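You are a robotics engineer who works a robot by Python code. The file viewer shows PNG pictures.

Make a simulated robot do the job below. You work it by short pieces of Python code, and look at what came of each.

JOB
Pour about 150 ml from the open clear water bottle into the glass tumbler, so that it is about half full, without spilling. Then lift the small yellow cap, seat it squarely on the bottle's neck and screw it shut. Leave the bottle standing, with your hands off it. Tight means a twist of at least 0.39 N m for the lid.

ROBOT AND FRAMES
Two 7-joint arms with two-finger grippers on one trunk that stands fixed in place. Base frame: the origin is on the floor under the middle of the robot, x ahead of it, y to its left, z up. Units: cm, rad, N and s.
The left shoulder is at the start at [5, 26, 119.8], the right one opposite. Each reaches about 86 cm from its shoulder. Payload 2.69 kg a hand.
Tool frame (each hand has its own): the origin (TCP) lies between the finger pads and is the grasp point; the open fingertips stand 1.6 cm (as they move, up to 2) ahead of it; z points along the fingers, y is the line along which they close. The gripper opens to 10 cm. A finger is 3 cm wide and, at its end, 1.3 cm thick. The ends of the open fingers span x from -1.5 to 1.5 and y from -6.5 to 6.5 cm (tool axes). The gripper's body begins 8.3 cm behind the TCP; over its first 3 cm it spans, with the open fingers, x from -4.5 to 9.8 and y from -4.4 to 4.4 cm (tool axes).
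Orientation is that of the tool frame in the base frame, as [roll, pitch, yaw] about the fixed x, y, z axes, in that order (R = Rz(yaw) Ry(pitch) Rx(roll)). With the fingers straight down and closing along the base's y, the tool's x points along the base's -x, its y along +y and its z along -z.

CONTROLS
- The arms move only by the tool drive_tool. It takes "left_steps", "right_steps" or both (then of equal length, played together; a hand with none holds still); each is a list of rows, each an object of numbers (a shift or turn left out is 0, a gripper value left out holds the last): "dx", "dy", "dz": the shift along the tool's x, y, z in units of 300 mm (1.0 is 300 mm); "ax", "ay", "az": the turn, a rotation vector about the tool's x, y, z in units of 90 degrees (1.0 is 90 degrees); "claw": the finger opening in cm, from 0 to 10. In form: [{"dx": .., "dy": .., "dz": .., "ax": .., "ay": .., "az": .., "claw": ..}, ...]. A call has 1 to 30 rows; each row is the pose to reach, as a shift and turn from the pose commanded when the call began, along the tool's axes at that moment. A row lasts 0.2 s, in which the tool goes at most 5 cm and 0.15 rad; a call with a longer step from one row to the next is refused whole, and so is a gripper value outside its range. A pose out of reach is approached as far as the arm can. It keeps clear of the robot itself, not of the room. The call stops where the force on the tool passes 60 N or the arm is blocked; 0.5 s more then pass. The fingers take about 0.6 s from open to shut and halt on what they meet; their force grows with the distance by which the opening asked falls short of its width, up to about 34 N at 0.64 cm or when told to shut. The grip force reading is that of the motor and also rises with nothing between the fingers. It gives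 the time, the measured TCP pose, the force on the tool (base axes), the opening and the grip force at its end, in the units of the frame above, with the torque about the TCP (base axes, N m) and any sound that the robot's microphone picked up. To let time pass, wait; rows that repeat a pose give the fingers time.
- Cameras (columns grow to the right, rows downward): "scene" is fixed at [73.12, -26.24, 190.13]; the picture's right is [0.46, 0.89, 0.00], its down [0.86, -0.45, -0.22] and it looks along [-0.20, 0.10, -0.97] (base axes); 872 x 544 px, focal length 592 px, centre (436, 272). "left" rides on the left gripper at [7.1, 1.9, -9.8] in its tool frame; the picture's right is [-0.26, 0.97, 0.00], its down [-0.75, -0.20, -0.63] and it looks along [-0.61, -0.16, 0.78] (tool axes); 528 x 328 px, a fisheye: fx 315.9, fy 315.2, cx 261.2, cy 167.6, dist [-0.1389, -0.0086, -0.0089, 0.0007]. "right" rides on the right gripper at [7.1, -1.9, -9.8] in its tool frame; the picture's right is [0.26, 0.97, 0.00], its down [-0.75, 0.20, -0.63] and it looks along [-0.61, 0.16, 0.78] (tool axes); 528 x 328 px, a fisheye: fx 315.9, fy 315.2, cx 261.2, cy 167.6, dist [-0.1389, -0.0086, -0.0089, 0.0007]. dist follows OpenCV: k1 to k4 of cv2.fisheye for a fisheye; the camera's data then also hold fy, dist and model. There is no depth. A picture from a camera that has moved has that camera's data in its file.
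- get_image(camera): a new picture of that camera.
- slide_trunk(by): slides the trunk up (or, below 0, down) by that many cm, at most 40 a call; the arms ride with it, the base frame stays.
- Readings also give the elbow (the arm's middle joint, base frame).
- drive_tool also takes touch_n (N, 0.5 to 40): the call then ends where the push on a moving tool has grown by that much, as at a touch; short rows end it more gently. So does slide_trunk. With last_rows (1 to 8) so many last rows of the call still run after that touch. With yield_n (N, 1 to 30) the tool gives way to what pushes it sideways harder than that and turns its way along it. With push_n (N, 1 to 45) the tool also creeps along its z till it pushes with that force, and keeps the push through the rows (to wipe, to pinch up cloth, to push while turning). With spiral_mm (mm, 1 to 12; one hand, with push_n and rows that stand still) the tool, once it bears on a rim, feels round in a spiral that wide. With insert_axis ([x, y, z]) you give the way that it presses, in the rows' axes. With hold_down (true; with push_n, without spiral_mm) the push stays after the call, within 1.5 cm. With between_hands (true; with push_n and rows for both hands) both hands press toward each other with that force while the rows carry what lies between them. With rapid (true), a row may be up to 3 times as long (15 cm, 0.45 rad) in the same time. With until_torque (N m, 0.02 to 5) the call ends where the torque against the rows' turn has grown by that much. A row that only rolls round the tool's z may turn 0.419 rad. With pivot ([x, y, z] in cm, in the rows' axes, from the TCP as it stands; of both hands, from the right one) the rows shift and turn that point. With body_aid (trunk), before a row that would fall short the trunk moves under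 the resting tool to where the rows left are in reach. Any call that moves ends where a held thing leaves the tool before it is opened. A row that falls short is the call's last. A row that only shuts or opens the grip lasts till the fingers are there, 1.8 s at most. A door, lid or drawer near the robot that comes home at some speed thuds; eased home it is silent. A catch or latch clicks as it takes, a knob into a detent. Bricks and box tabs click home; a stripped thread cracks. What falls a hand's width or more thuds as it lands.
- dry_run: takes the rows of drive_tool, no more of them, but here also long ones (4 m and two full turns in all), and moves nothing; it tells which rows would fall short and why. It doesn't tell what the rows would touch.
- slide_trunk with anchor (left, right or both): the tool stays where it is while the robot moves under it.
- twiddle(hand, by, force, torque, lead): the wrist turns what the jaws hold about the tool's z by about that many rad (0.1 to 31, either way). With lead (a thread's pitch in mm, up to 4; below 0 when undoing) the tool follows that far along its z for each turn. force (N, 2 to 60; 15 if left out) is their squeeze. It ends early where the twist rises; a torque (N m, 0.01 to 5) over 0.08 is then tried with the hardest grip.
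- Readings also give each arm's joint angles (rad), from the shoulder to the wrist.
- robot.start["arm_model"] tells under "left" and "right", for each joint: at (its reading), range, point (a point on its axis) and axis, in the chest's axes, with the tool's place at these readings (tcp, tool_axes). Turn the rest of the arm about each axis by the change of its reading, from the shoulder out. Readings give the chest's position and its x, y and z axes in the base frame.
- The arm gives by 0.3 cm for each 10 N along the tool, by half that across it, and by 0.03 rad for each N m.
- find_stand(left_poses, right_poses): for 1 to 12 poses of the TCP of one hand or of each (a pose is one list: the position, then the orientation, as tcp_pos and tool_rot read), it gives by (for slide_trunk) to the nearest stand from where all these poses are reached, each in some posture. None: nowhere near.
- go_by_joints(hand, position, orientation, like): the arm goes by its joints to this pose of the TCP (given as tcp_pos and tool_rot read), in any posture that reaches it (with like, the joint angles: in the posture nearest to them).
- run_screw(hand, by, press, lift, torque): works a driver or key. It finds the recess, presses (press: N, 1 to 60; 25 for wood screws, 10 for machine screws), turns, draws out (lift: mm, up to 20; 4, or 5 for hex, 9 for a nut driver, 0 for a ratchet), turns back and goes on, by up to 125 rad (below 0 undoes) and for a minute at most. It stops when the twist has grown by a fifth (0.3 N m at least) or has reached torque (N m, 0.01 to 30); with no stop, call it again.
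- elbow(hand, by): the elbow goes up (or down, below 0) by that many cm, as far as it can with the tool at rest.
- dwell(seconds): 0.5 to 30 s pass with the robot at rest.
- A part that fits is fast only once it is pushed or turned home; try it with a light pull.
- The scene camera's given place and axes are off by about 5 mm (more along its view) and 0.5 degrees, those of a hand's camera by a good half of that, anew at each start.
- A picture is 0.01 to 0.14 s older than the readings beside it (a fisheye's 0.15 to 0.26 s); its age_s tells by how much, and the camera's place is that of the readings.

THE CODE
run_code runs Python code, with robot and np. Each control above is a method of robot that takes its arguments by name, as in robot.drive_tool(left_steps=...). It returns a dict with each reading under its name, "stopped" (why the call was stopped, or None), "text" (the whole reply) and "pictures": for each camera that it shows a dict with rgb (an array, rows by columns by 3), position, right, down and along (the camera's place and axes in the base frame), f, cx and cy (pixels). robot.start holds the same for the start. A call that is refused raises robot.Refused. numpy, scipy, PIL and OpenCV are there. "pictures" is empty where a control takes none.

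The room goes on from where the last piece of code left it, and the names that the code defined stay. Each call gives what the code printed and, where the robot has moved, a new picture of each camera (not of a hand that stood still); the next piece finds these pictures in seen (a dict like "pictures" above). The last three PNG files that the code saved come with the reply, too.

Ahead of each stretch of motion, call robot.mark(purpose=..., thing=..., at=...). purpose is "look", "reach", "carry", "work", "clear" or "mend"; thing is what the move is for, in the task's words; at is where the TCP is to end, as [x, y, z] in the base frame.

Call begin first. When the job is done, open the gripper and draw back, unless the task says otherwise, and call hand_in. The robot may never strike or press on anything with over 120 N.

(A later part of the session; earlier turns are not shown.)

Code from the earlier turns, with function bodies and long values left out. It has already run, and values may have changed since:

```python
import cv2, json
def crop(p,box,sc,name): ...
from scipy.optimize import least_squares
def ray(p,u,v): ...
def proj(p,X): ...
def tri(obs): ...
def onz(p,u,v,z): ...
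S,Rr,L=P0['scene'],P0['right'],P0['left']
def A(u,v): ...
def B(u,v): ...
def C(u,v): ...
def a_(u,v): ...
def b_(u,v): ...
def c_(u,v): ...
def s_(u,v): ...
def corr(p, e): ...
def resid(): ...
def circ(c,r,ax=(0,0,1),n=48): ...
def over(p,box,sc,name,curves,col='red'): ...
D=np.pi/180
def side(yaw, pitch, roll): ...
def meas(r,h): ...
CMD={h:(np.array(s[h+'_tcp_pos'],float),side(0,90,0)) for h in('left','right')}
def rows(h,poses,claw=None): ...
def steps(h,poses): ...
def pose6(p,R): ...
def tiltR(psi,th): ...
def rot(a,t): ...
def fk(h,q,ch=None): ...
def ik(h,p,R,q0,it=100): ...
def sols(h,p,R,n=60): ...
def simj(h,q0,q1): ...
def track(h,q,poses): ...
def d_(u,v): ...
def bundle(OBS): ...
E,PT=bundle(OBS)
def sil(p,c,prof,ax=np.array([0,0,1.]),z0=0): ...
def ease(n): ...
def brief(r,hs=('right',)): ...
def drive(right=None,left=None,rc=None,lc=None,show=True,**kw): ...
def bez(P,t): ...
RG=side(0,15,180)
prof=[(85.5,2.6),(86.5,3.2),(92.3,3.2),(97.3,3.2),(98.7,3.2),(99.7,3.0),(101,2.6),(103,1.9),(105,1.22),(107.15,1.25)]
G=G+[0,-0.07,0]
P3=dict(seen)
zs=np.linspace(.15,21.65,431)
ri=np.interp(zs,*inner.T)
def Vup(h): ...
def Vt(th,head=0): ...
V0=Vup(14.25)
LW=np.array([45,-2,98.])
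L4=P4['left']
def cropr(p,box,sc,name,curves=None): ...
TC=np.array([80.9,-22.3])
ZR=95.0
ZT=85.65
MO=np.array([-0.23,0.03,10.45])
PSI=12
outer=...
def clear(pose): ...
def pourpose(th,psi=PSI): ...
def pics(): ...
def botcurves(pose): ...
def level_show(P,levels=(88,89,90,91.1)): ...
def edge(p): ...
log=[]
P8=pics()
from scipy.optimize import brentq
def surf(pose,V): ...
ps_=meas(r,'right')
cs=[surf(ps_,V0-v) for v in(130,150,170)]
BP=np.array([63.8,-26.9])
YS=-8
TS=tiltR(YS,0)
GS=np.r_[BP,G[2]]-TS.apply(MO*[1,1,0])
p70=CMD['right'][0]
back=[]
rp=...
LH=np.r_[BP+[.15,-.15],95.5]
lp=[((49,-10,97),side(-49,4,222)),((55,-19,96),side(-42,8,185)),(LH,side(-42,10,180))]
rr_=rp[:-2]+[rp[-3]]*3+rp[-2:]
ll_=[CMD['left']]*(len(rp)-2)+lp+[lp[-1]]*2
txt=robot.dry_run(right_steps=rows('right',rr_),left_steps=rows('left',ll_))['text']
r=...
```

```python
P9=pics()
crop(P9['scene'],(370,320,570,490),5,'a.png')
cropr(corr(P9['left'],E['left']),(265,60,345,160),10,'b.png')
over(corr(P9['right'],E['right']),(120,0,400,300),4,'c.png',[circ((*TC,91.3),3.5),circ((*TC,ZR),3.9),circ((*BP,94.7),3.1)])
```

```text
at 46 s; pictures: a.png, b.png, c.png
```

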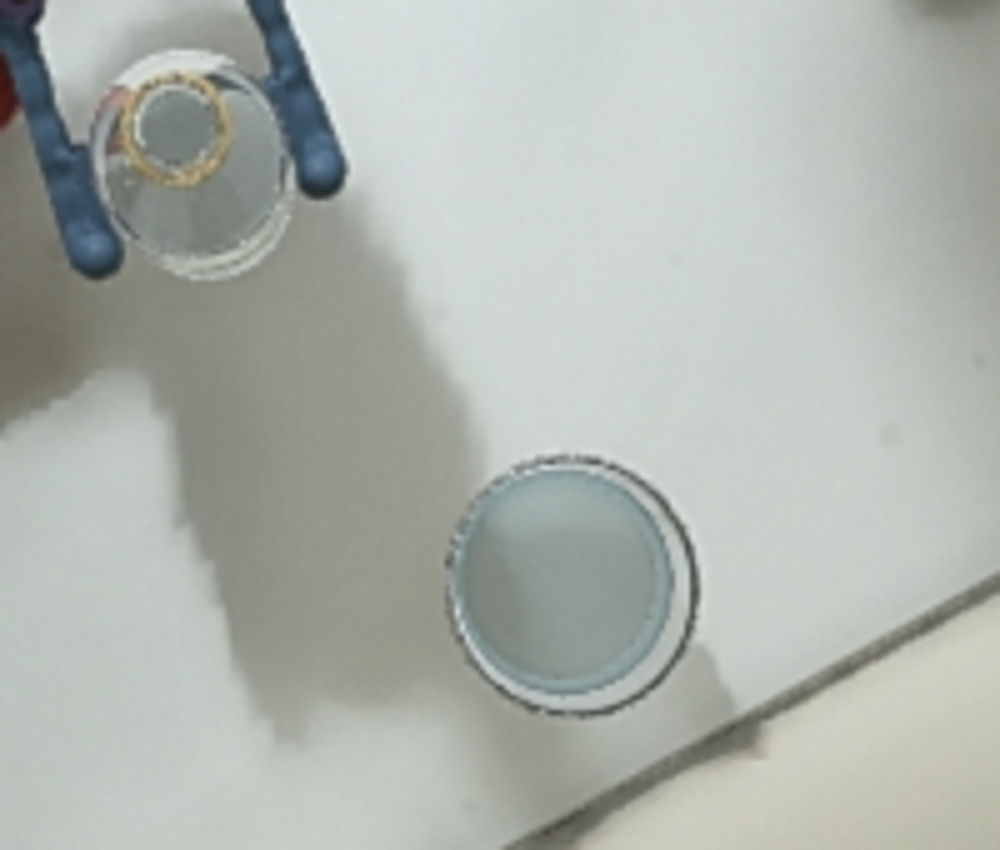

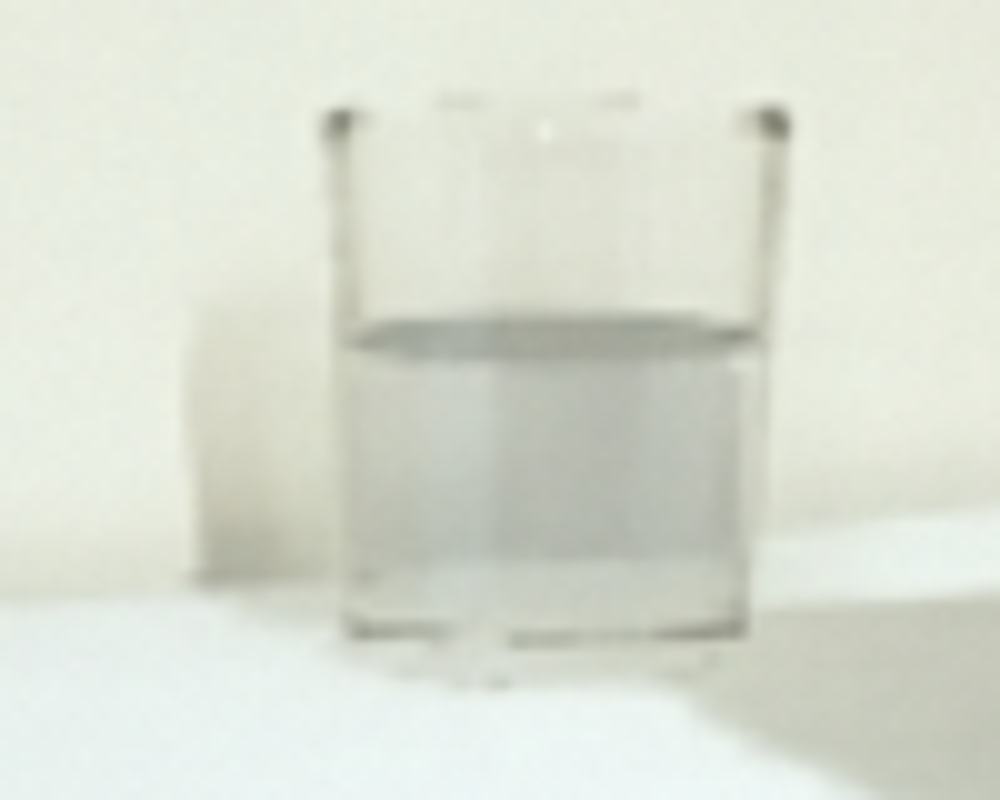

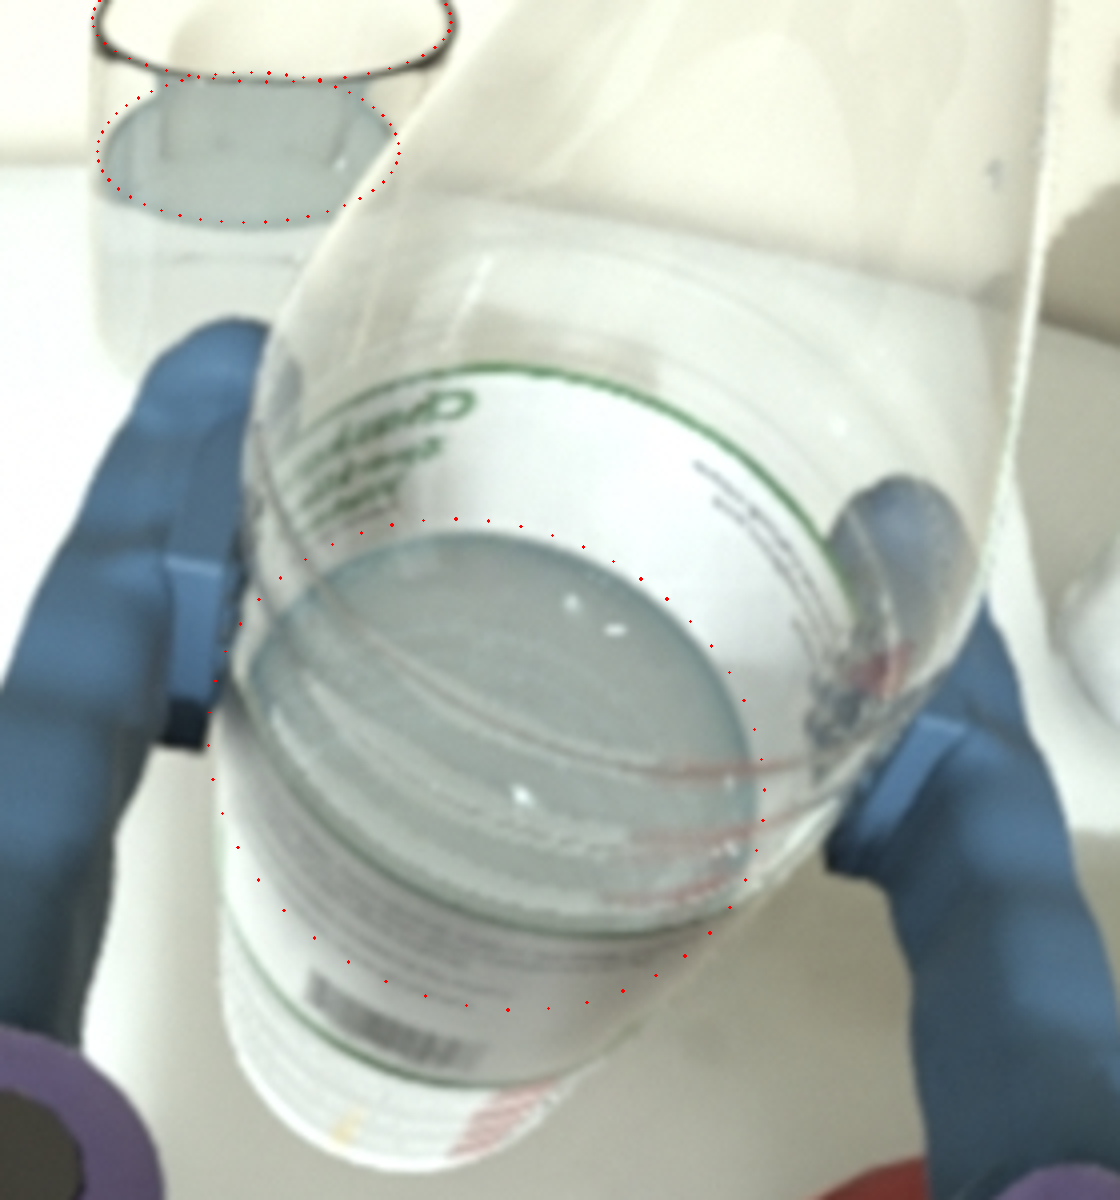

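```python
CAPH=np.array([49.1,-16.1,91.5]);ROLL=180
g0=GS+[0,0,-.08]
way=[];cl=[]
for t in ease(20):
    k=np.clip((t-.16)/.78,0,1);k=.5*k+.5*k*k*(3-2*k)
    way.append((bez([g0,g0+[-8,1.1,.6],(52,-25,101),(49.1,-16.1,99),CAPH],t),side(YS*(1-k),15+75*k,ROLL)));cl.append(8.6-3.1*np.clip((t-.4)/.5,0,1))
CMD0=CMD['right']
for (p,R),c in zip(way,cl):
    W=p+R.apply([[x,y*(c/2+w),z] for x in(-1.5,1.5) for y in(-1,1) for w in(0,1.4) for z in(2,0)]+[[x,y,z] for x in(-4.5,9.8) for y in(-4.4,0,4.4) for z in(-8.3,-13)])
    inb=(W[:,0]>48.5)&(W[:,0]<60.5)&(W[:,1]<-28)
    print(p.round(1),'bottle',(np.linalg.norm(W[:,:2]-BP,axis=1)-np.interp(W[:,2]-ZT,*outer.T)).min().round(1),'box',(W[inb,2].min()-93).round(1) if inb.any() else '-','left',np.linalg.norm(W[:,:2]-[46,-3.3],axis=1).min().round(1))
print(steps('right',way))
```

```text
[ 63.8 -26.9  96.6] bottle 1.0 box 1.4 left 18.0
[ 63.1 -26.8  96.7] bottle 1.0 box 1.5 left 17.8
[ 62.2 -26.7  96.8] bottle 1.0 box 1.6 left 17.4
[ 60.9 -26.5  97. ] bottle 1.1 box 1.8 left 17.0
[ 59.6 -26.2  97.3] bottle 1.4 box 2.1 left 16.6
[ 58.1 -25.8  97.7] bottle 2.0 box 2.6 left 16.3
[ 56.7 -25.3  98.1] bottle 2.8 box 2.9 left 16.1
[ 55.3 -24.5  98.4] bottle 3.6 box 3.1 left 15.8
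[ 54.  -23.6  98.6] bottle 4.6 box 3.2 left 15.1
[ 52.9 -22.6  98.7] bottle 5.6 box 5.3 left 14.3
[ 51.9 -21.4  98.5] bottle 6.7 box - left 13.3
[ 51.  -20.1  98.1] bottle 6.7 box - left 12.3
[ 50.4 -19.   97.4] bottle 6.3 box - left 11.3
[ 49.9 -18.   96.4] bottle 6.1 box - left 10.4
[ 49.5 -17.2  95.4] bottle 6.1 box - left 9.6
[ 49.3 -16.6  94.3] bottle 5.8 box - left 9.0
[ 49.2 -16.3  93.2] bottle 5.4 box - left 8.7
[ 49.1 -16.1  92.3] bottle 5.2 box - left 8.6
[ 49.1 -16.1  91.7] bottle 5.0 box - left 8.5
[ 49.1 -16.1  91.5] bottle 5.0 box - left 8.5
(np.float64(1.599096698509273), 0.15730584325792288)
at 46 s; pictures: none, as the robot has not moved
```

```python
way=[];cl=[]
for t in ease(22):
    k=np.clip((t-.16)/.78,0,1);k=.5*k+.5*k*k*(3-2*k)
    way.append((bez([g0,g0+[-8,1.1,.6],(52,-25,101),(49.1,-16.1,99),CAPH],t),side(YS*(1-k),15+75*k,ROLL)));cl.append(8.6 if t<.55 else (7 if t<.75 else 5.5))
print(steps('right',way))
robot.mark(purpose='clear',thing='water bottle',at=g0.tolist())
r=drive(right=[(g0,TS*RG)]*3,rc=[None,6.6,8.6])
robot.mark(purpose='reach',thing='small yellow cap',at=[49.1,-16.1,87.8])
r=drive(right=way,rc=cl)
P10=pics()
```

```text
(np.float64(1.452844975799087), 0.14307935645940148)
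t 47.0 stopped None
right {'tcp_pos': [64.08, -27.02, 96.55], 'tool_rot': [-3.134, -1.311, -0.146], 'contact_force': [-0.4, 0.5, 0.1], 'mean force': [-0.11, -0.04, 0.09], 'moment': [-0.01, 0.01, -0.01], 'opening': 8.52, 'gripper_force': 0.0, 'joint angles': [1.133, 0.848, -1.553, 1.81, -0.182, -1.1, -1.442], 'elbow': [25.9, -49.38, 109.84]}
right joints allow a turn about the tool's z of [4.887, -2.269]
t 51.6 stopped None
right {'tcp_pos': [49.04, -16.08, 91.5], 'tool_rot': [3.139, -0.001, 0.001], 'contact_force': [-0.4, 0.0, 0.1], 'moment': [0.03, 0.0, -0.03], 'opening': 5.48, 'gripper_force': 0.1, 'joint angles': [1.288, 0.611, -1.429, 1.703, 1.339, -1.58, -2.066], 'elbow': [32.18, -43.29, 112.29]}
right joints allow a turn about the tool's z of [5.236, -0.873]
at 52 s; pictures: scene, right
```

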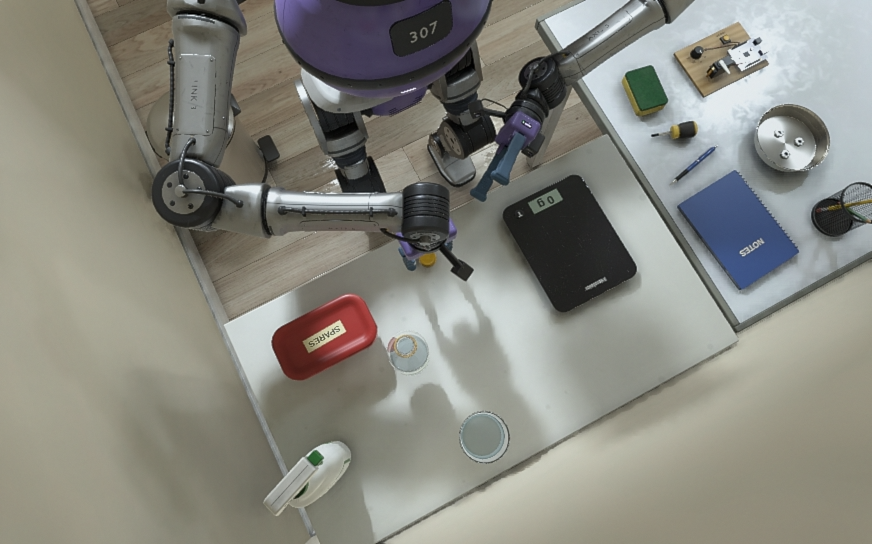

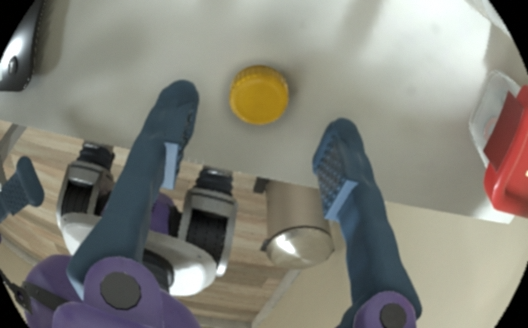

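```python
r10=r;R10=P10['right'];L10=P10['left']
def ymask(p,box):
    a=p['rgb'].astype(float);y=(a[...,0]-a[...,2])/(a[...,0]+a[...,2]+1)
    m=np.zeros(y.shape);m[box[1]:box[3],box[0]:box[2]]=y[box[1]:box[3],box[0]:box[2]];return m
def ycont(p,box,thr=.33):
    m=cv2.resize(ymask(p,box),None,fx=4,fy=4,interpolation=cv2.INTER_LINEAR)
    c=max(cv2.findContours((m>thr).astype(np.uint8),cv2.RETR_EXTERNAL,cv2.CHAIN_APPROX_NONE)[0],key=cv2.contourArea)[:,0]
    c=(c+.5)/4-.5;return c[c[:,1]>1.5][::4]
from scipy.spatial import ConvexHull
def hulld(P,Q):
    eq=ConvexHull(P).equations;return (Q@eq[:,:2].T+eq[:,2]).max(1)
def capm(x):return np.vstack([circ(x[:3],x[3]-.1,n=60),circ(np.array(x[:3])-[0,0,.1],x[3],n=60),circ(np.array(x[:3])-[0,0,x[4]],x[3],n=60)])
V_=[('right',R10,(215,50,305,140)),('left',L10,(375,0,425,40)),('left',L4,(375,0,425,40)),('scene',S,(410,240,445,275)),('right',Rr,(320,100,360,140))]
CT=[ycont(p,b) for c,p,b in V_]
def f(x):return np.concatenate([hulld(proj(corr(p,E[c]),capm(x)),ct) for (c,p,b),ct in zip(V_,CT)])
o=least_squares(f,[49.13,-16.14,86.85,1.55,1.3],diff_step=1e-4);print(o.x.round(3),np.sqrt(np.mean(o.fun**2)))
cs=[capm(o.x)]
over(corr(R10,E['right']),(150,50,380,220),5,'a.png',cs)
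p_,R_=meas(r10,'right')
cropr(corr(L10,E['left']),(290,0,430,70),8,'b.png',cs+[p_+R_.apply([[x,y,1.95] for x in(-1.5,0,1.5) for y in(-3.4,3.4)])])
crop(R10,(215,50,305,140),10,'c.png')
```

```text
[ 49.133 -16.059  86.953   1.498   1.184] 0.5331247544091899
at 52 s; pictures: a.png, b.png, c.png
```

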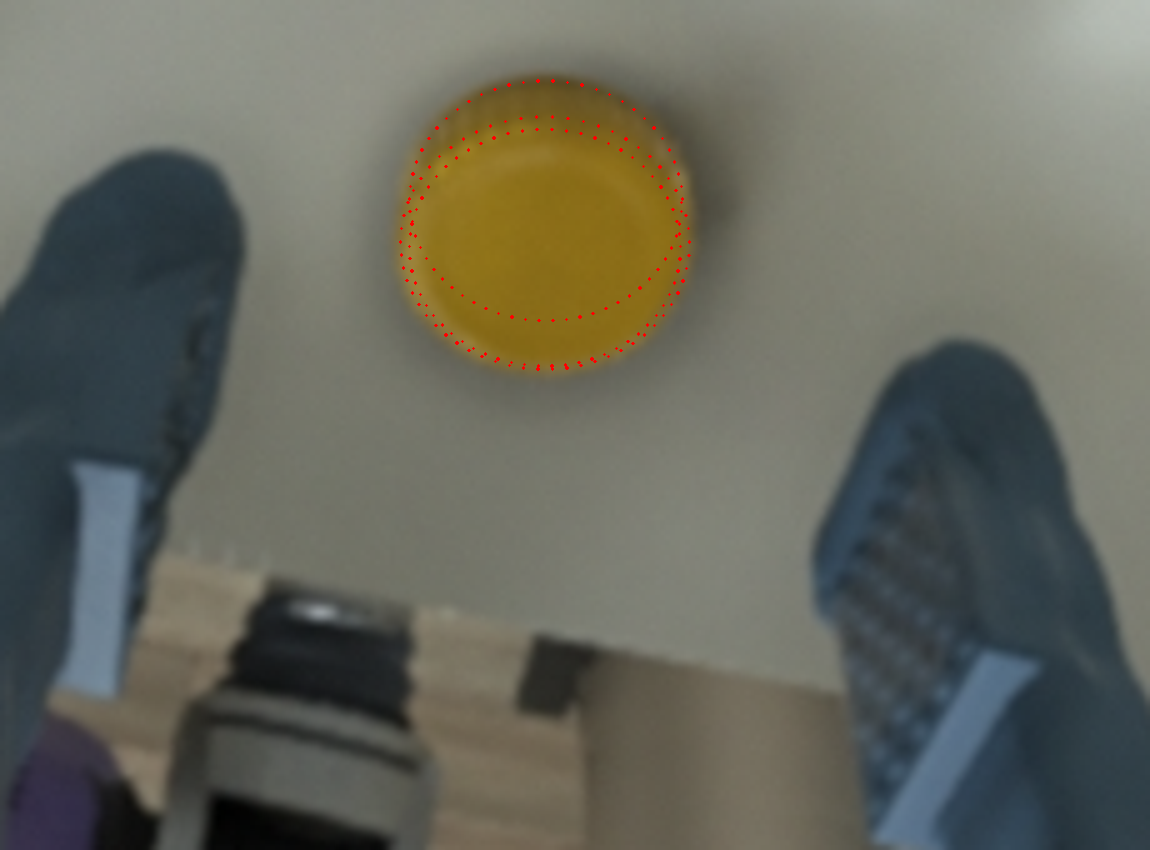

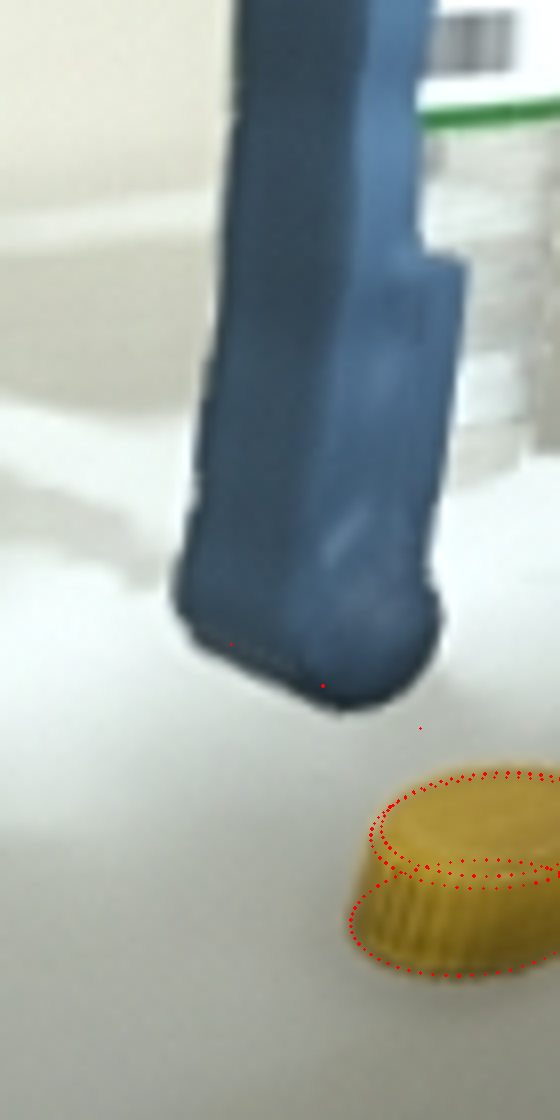

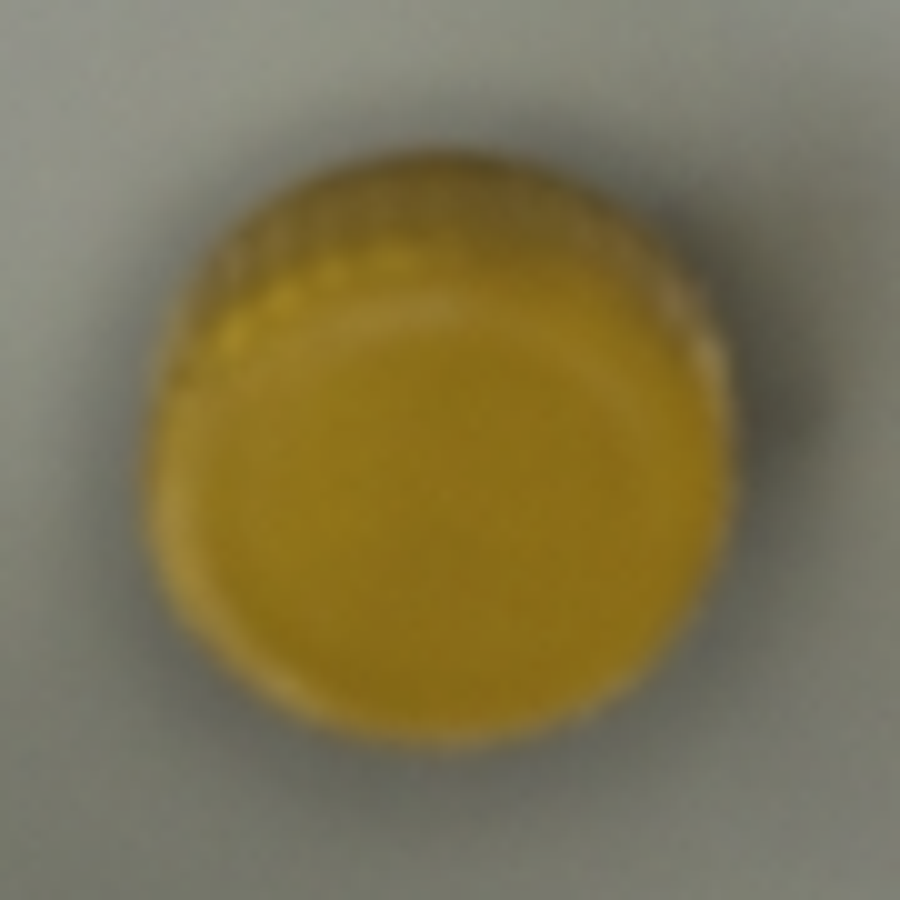

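```python
RV=side(0,90,ROLL);CG=np.array([49.15,-16.07,87.78])
ps=[(CAPH+(CG-CAPH)*t,RV) for t in (.13,.27,.41,.55,.68,.8,.9,.96,1)]
r=drive(right=ps,rc=[5.5,5.5,4.2,4.2,4.2,4.2,4.2,4.2,4.2],touch_n=3)
P11=pics()
cropr(P11['left'],(330,0,430,70),10,'b.png')
crop(P11['right'],(170,60,380,220),5,'a.png')
```

```text
t 54.2 stopped stopped in row 9 (right hand): the force on the tool changed by as much as was asked; the commanded pose now lies on the row's line, as far along as the tool got
right {'tcp_pos': [49.26, -16.12, 87.99], 'tool_rot': [3.139, -0.001, 0.001], 'contact_force': [0.7, 0.9, 0.1], 'moment': [-0.03, 0.03, -0.01], 'opening': 4.17, 'gripper_force': 0.0, 'joint angles': [1.232, 0.599, -1.456, 1.665, 1.285, -1.52, -2.082], 'elbow': [31.98, -42.47, 110.85]}
right joints allow a turn about the tool's z of [5.411, -0.873]
stopped in row 9 (right hand) the force on the tool changed by as much as was asked; the commanded pose now lies on the row's line, as far along as the tool got
at 54 s; pictures: scene, right, b.png, a.png
```

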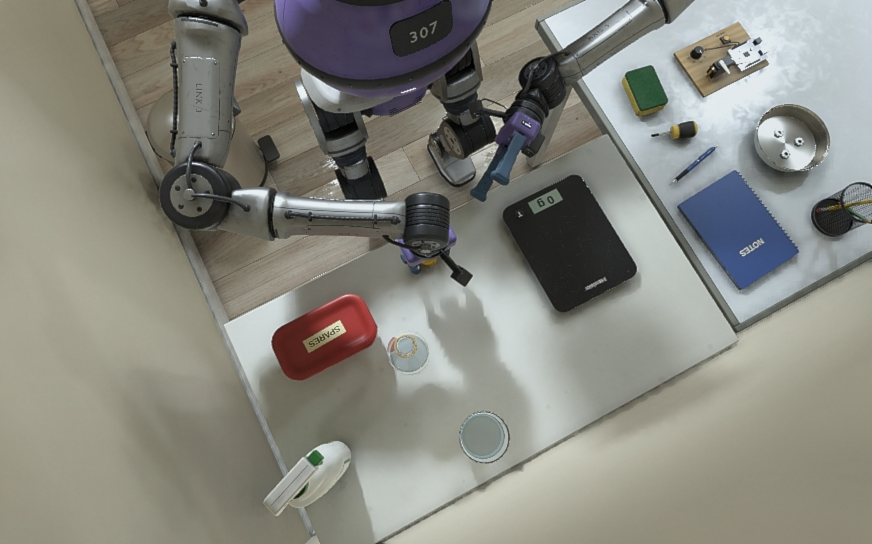

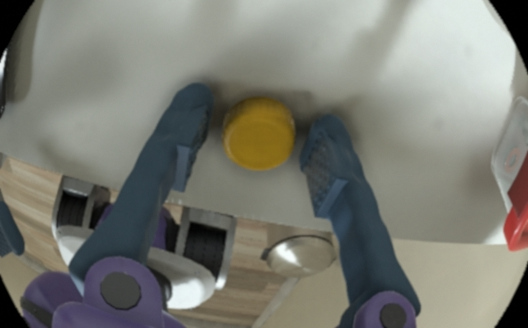

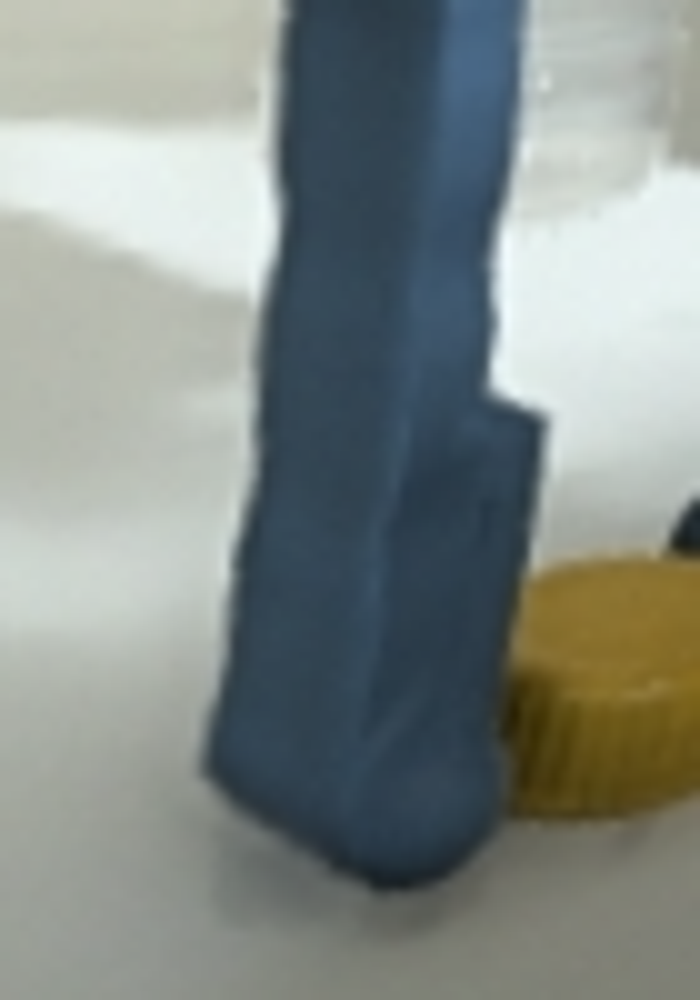

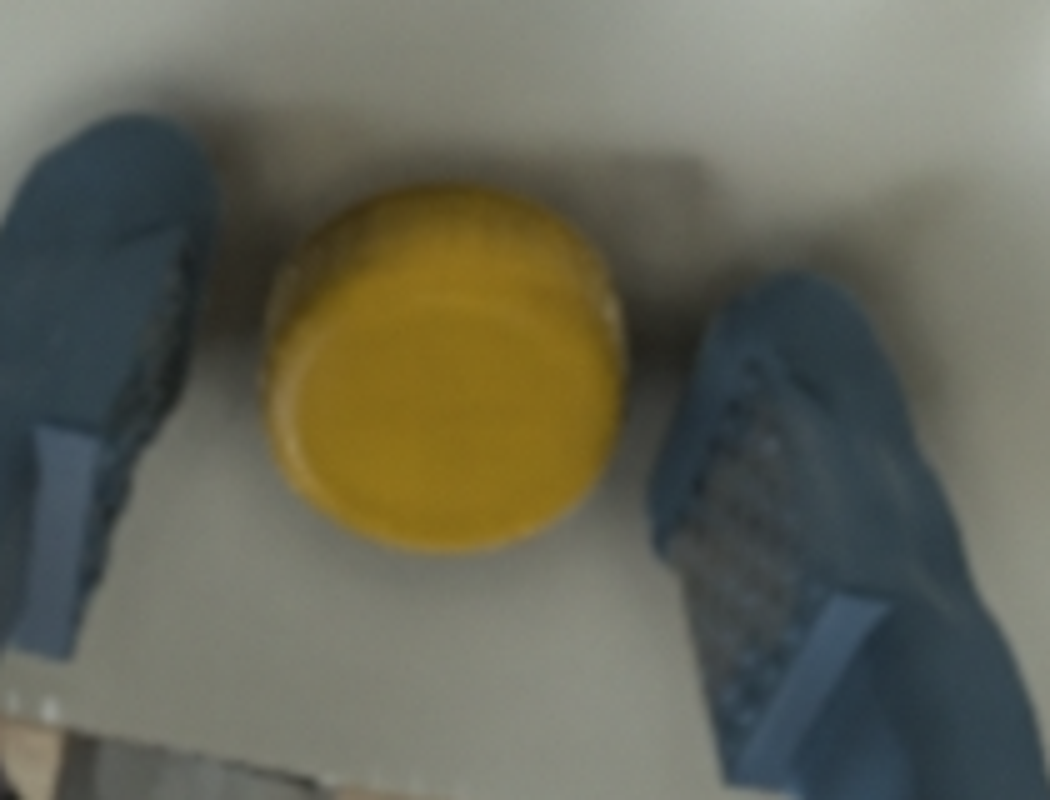

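```python
r11=r;R11=P11['right']
def fitcap(V_,x0,fix={},thr=.28):
    CT=[ycont(p,b,thr) for c,p,b in V_];fr=[i for i in range(5) if i not in fix]
    def full(y):
        x=np.array(x0,float);x[fr]=y
        for i in fix:x[i]=fix[i]
        return x
    def f(y):return np.concatenate([hulld(proj(corr(p,E[c]),capm(full(y))),ct) for (c,p,b),ct in zip(V_,CT)])
    o=least_squares(f,np.array(x0,float)[fr],diff_step=1e-5,loss='soft_l1');return full(o.x).round(3),np.sqrt(np.mean(o.fun**2)).round(2)
x0=[49.13,-16.06,87,1.52,1.2]
print(fitcap([('right',R10,(215,50,305,140)),('right',R11,(210,85,305,180))],x0))
for z in(87.0,87.1):
    print(z,fitcap([('right',R11,(210,85,305,180))],x0,{2:z}),fitcap([('right',R10,(215,50,305,140))],x0,{2:z}))
p_,R_=meas(r11,'right')
tips=[p_+R_.apply(circ((x,y,1.3),.68,ax=(1,0,0),n=30)) for x in(-1.2,1.2) for y in(-2.72,2.72)]
over(corr(R11,E['right']),(170,60,380,220),5,'a.png',tips+[p_+R_.apply(circ((0,0,.95),1.42))])
```

```text
(array([ 49.51 , -16.116,  87.738,   1.446,   1.291]), np.float64(1.5))
87.0 (array([ 49.025, -16.285,  87.   ,   1.549,   1.407]), np.float64(0.39)) (array([ 49.159, -16.054,  87.   ,   1.527,   1.142]), np.float64(0.23))
87.1 (array([ 49.092, -16.268,  87.1  ,   1.535,   1.395]), np.float64(0.39)) (array([ 49.207, -16.042,  87.1  ,   1.517,   1.135]), np.float64(0.23))
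at 54 s; pictures: a.png
```

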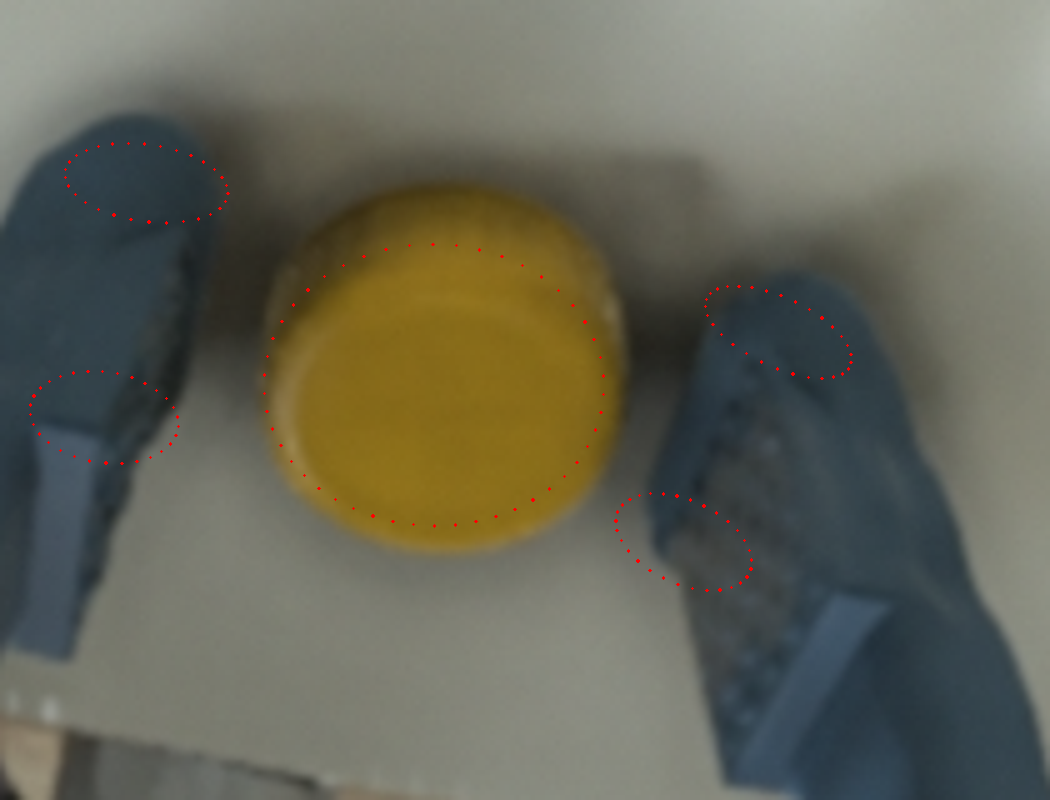

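```python
CMD['right']=(np.array([49.15,-16.07,87.95]),RV)
CG=np.array([49.05,-16.08,87.93])
r=drive(right=[(CG,RV)]*3,rc=[3.5,2.2,2.2])
P12=pics();r12=r
cropr(P12['left'],(330,0,430,70),10,'b.png')
p_,R_=meas(r12,'right');R12=P12['right']
x,e=fitcap([('right',R12,(210,85,305,180))],x0,{3:1.52,4:1.2},thr=.36);print(x,e,R_.inv().apply(x[:3]-p_))
over(corr(R12,E['right']),(170,60,380,220),5,'a.png',[capm(x)])
```

```text
t 55.0 stopped None
right {'tcp_pos': [49.02, -16.11, 88.03], 'tool_rot': [3.139, -0.001, 0.001], 'contact_force': [-0.5, -0.1, -0.6], 'mean force': [-0.12, -0.55, 0.13], 'moment': [0.01, 0.0, 0.01], 'opening': 3.15, 'gripper_force': 28.2, 'joint angles': [1.232, 0.602, -1.456, 1.676, 1.285, -1.522, -2.077], 'elbow': [31.78, -43.1, 110.58]}
right joints allow a turn about the tool's z of [5.411, -0.873]
[ 48.979 -16.222  87.021   1.52    1.2  ] 0.99 [-0.04212096  0.10934269  1.00924526]
at 55 s; pictures: scene, right, b.png, a.png
```

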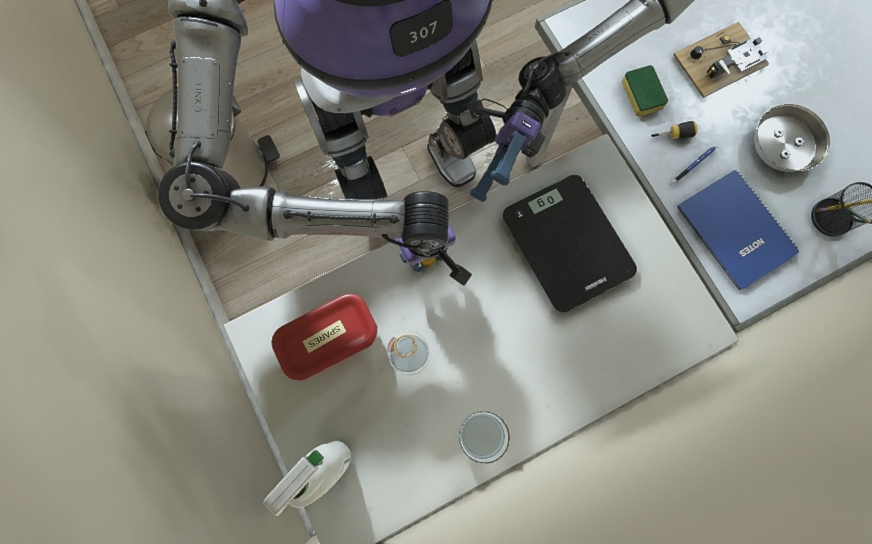

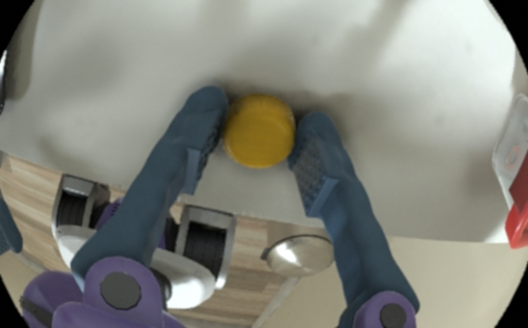

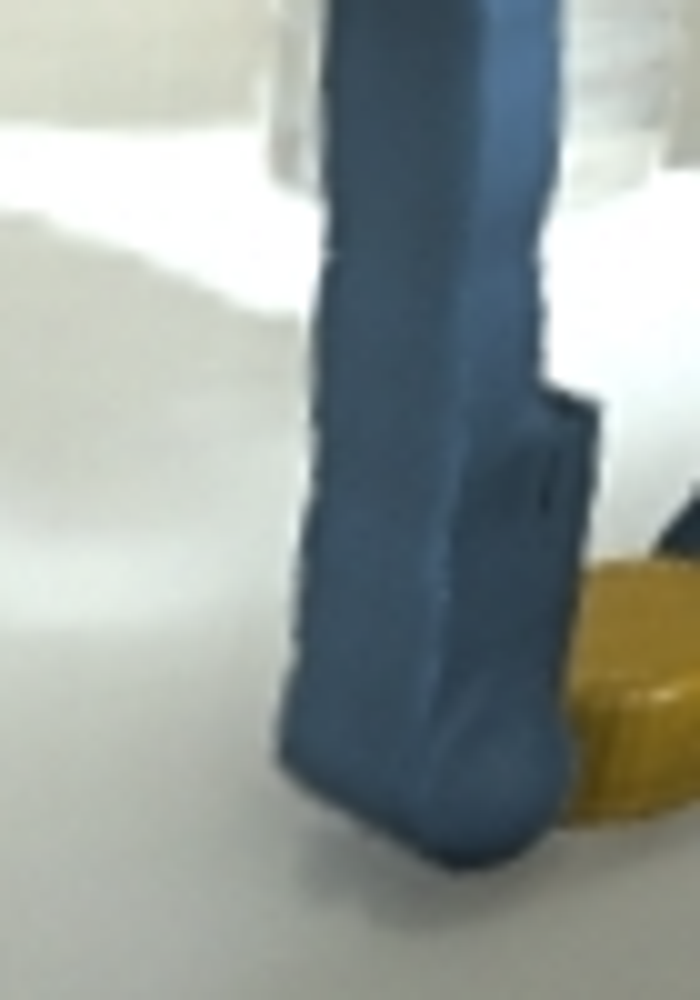

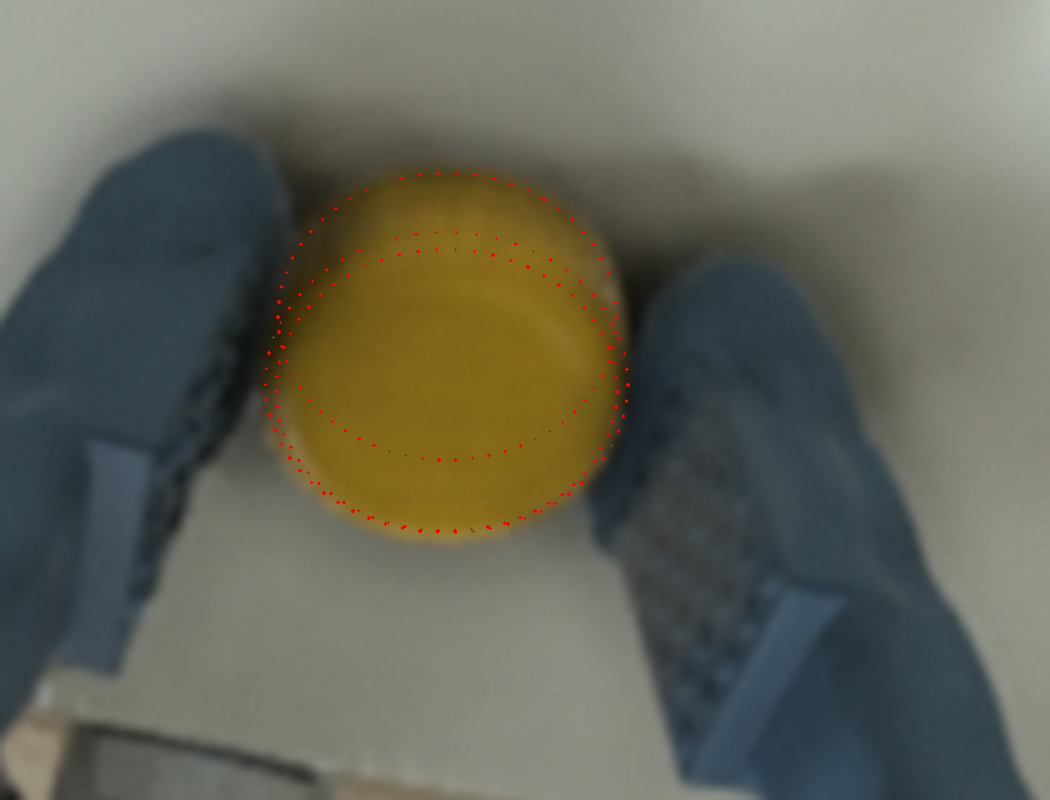

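```python
def ringscene(p,c0):
    pc=corr(p,E['scene']);u,v=proj(pc,np.r_[c0,105.75])[0]
    a=p['rgb'].astype(float);y=np.clip(a[...,1]-a[...,2]-8,0,None)
    from scipy.ndimage import map_coordinates
    from scipy.optimize import minimize
    def f(x):
        q=proj(pc,circ((*x,105.75),1.5,n=90));return -np.sqrt(map_coordinates(y,[q[:,1],q[:,0]],order=1)+1).mean()
    return minimize(f,c0,method='Nelder-Mead',options=dict(initial_simplex=np.array(c0)+[[0,0],[.1,0],[0,.1]])).x.round(3)
print(ringscene(S,[66.95,-29.65]),ringscene(P3['scene'],[66.95,-29.65]),ringscene(P9['scene'],BP),ringscene(P10['scene'],BP),ringscene(P12['scene'],BP))
NB=ringscene(P12['scene'],BP)+[.04,0]
HOV=np.r_[NB,112.0]
dl=np.array([np.cos(42*D),-np.sin(42*D),0]);RLH=side(-42,10,180)
LH=np.r_[NB,95.5]+.15*dl
rps=[(bez([CG,CG+[0,0,14],(52,-18,114),HOV+[-2,1.5,1.5],HOV],t),RV) for t in ease(20)]+[(HOV,RV)]*10
lps=[CMD['left']]*7
for t in ease(23):
    k=min(1,t/.62);k=.5*k+.5*k*k*(3-2*k)
    lps.append((bez([LW,(47,-9.5,97),LH-15*dl+[0,0,.6],LH],t),side(-55+13*k,10*k,255-75*k)))
print(steps('right',rps),steps('left',lps))
def handpts(p,R,c):return p+R.apply([[x,y*(c/2+w),z] for x in(-1.5,1.5) for y in(-1,1) for w in(0,1.4) for z in(2,0,-3)]+[[x,y,z] for x in(-4.5,3,9.8) for y in(-4.4,0,4.4) for z in(-8.3,-13)])
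from scipy.spatial.distance import cdist
for a,b in list(zip(rps,lps))[1::2]:
    Wr=handpts(*a,3.2);Wl=handpts(*b,10);inb=(Wl[:,0]>48.5)&(Wl[:,0]<60.5)&(Wl[:,1]<-28)
    db=lambda W:np.hypot(np.maximum(np.linalg.norm(W[:,:2]-NB,axis=1)-np.interp(W[:,2]-ZT,*outer.T),0),np.maximum(W[:,2]-107.2,0)).min().round(1)
    print(a[0].round(1),b[0].round(1),'hands',cdist(Wr,Wl).min().round(1),'bottle',db(Wr),db(Wl),'box',(Wl[inb,2].min()-93).round(1) if inb.any() else '-','tab',(Wl[:,2].min()-85.85).round(1))
print(robot.dry_run(right_steps=rows('right',rps),left_steps=rows('left',lps))['text'])
```

```text
[ 66.89  -29.657] [ 66.885 -29.649] [ 63.683 -26.891] [ 63.726 -26.891] [ 63.728 -26.893]
(np.float64(2.9945193295960957), 0.0) (np.float64(2.152316693192242), 0.16935089271711878)
[ 49.1 -16.1  89.5] [45. -2. 98.] hands 7.8 bottle 4.8 25.9 box - tab 5.6
[ 49.3 -16.2  93.6] [45. -2. 98.] hands 8.3 bottle 5.5 25.9 box - tab 5.6
[ 50.  -16.7  99.1] [45. -2. 98.] hands 9.3 bottle 5.7 25.9 box - tab 5.6
[ 51.6 -17.9 104.7] [45.  -2.1 98. ] hands 11.8 bottle 6.9 25.8 box - tab 5.6
[ 54.3 -19.8 109.1] [45.3 -3.  97.9] hands 14.0 bottle 7.6 25.0 box - tab 5.4
[ 57.4 -22.2 111.7] [45.9 -4.7 97.6] hands 16.6 bottle 4.5 23.4 box - tab 5.3
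[ 60.4 -24.4 112.6] [46.9 -7.  97.4] hands 18.2 bottle 3.4 21.2 box - tab 5.5
[ 62.5 -25.9 112.5] [48.4 -9.7 97. ] hands 18.6 bottle 3.3 18.2 box - tab 5.8
[ 63.5 -26.7 112.2] [ 50.4 -12.8  96.7] hands 18.0 bottle 3.0 14.6 box - tab 6.6
[ 63.8 -26.9 112. ] [ 52.9 -16.   96.4] hands 16.5 bottle 2.9 10.6 box - tab 7.4
[ 63.8 -26.9 112. ] [ 55.8 -19.1  96.1] hands 14.7 bottle 2.9 6.8 box - tab 7.2
[ 63.8 -26.9 112. ] [ 58.7 -22.1  95.8] hands 10.8 bottle 2.9 3.5 box 1.0 tab 7.0
[ 63.8 -26.9 112. ] [ 61.3 -24.6  95.7] hands 7.5 bottle 2.9 1.8 box 0.8 tab 6.8
[ 63.8 -26.9 112. ] [ 63.2 -26.4  95.5] hands 5.5 bottle 2.9 1.8 box 0.7 tab 6.7
[ 63.8 -26.9 112. ] [ 63.9 -27.   95.5] hands 4.8 bottle 2.9 1.8 box 1.0 tab 6.7
every row is in reach
at 55 s; pictures: scene
```

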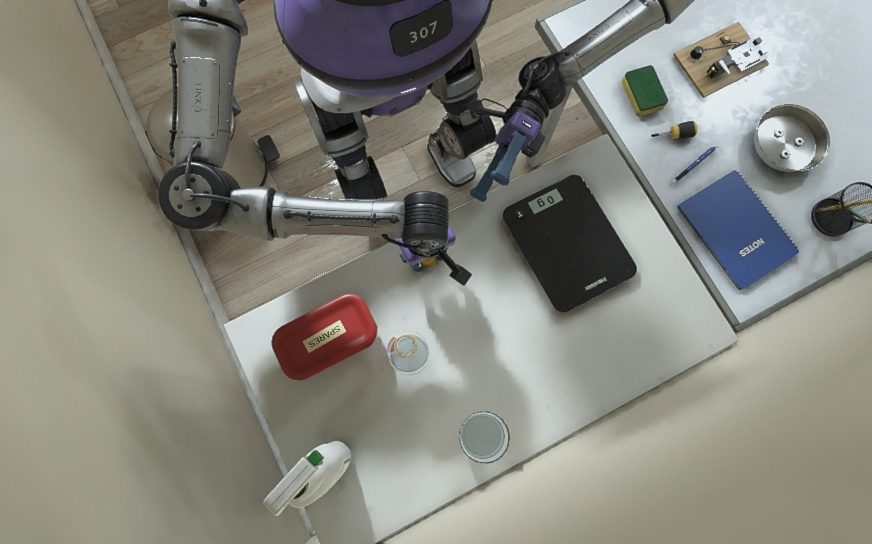

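```python
LH=np.r_[NB,95.9]+.15*dl
lps=[CMD['left']]*6
for t in ease(24):
    k=min(1,t/.72);k=.6*k+.4*k*k*(3-2*k)
    lps.append((bez([LW,(47,-9.5,97.2),LH-15*dl+[0,0,.7],LH],t),side(-55+13*k,10*k,255-75*k)))
rps=[(bez([CG,CG+[0,0,14],(52,-18,114),HOV+[-2,1.5,1.5],HOV],t),RV) for t in ease(23)]+[(HOV,RV)]*7
print(steps('right',rps),steps('left',lps),min(cdist(handpts(*a,3.2),handpts(*b,10)).min() for a,b in zip(rps,lps)))
robot.mark(purpose='carry',thing='small yellow cap, to the bottle neck (the left hand reaches to steady the bottle)',at=[*NB.tolist(),108.8])
r=drive(right=rps,left=lps,lc=[10]*27+[9.3,8.5,8.5])
print(r['chest position'])
P13=pics();r13=r
```

```text
(np.float64(2.605601415947396), 0.0) (np.float64(2.057985144000269), 0.13822332391232925) 4.55942912044937
t 61.4 stopped None
right {'tcp_pos': [63.72, -27.01, 112.1], 'tool_rot': [3.139, -0.001, 0.001], 'contact_force': [-0.4, -0.4, 0.0], 'moment': [-0.03, -0.02, -0.01], 'opening': 3.15, 'gripper_force': 28.3, 'joint angles': [1.721, 0.461, -1.421, 0.913, 1.543, -1.824, -2.683], 'elbow': [35.22, -38.81, 124.68]}
left {'tcp_pos': [64.06, -27.07, 95.92], 'tool_rot': [-3.119, -1.399, -0.751], 'contact_force': [0.0, 0.3, -0.4], 'moment': [-0.01, -0.01, 0.01], 'opening': 8.49, 'gripper_force': 0.1, 'joint angles': [1.063, -0.351, -1.403, 0.691, -0.489, -0.314, -1.6], 'elbow': [31.54, 12.8, 105.18]}
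left joints allow a turn about the tool's z of [2.094, -0.524]
right joints allow a turn about the tool's z of [5.585, -0.175]
[-0.06, -0.09, 119.83]
at 61 s; pictures: scene, right, left
```

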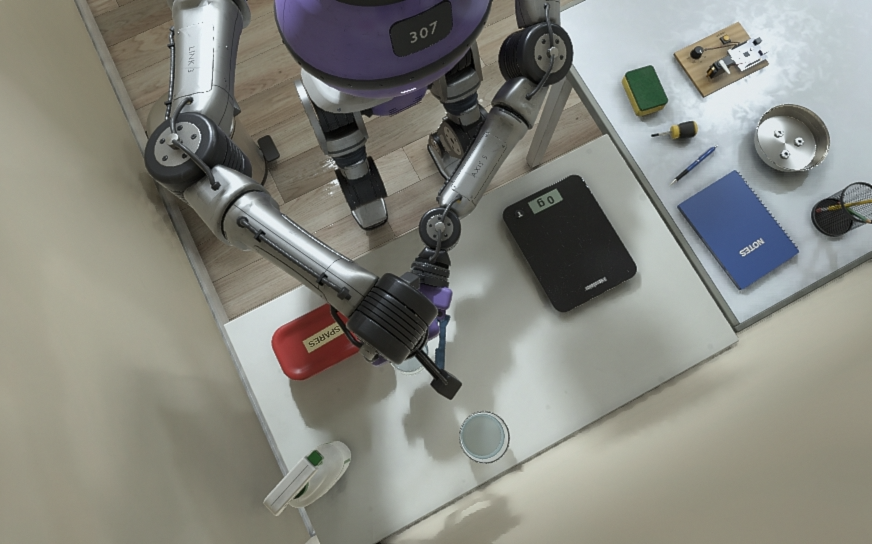

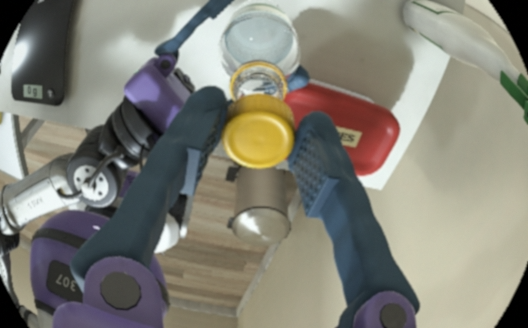

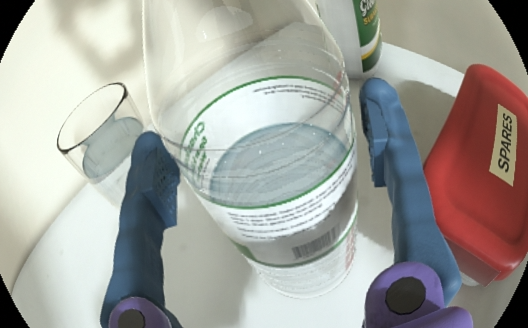

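```python
R13=P13['right'];L13=P13['left']
pr,Rr_=meas(r13,'right');pl_,Rl_=meas(r13,'left')
over(corr(R13,E['right']),(200,0,320,175),7,'a.png',[circ((*NB,105.9),1.6),circ((*NB,107.25),1.25),pr+Rr_.apply(circ((-.04,.11,2.2),1.52)),pr+Rr_.apply(circ((-.04,.11,1.1),1.52))])
crop(R13,(200,0,320,175),7,'b.png')
pc=corr(L13,E['left'])
over(pc,(100,0,440,320),3.5,'c.png',[sil(pc,(*NB,0),[(z+.1,r_+.05) for z,r_ in prof]),circ((*NB,97.1),3.27),circ((*NB,92.0),3.27)]+[pl_+Rl_.apply(circ((x,y,1.15),.68,ax=(1,0,0),n=30)) for x in(1.3,) for y in(-5.1,5.1)])
print(Rl_.inv().apply(np.r_[NB,95.9]-pl_))
```

```text
[-0.07684364  0.06248384 -0.32738941]
at 61 s; pictures: a.png, b.png, c.png
```

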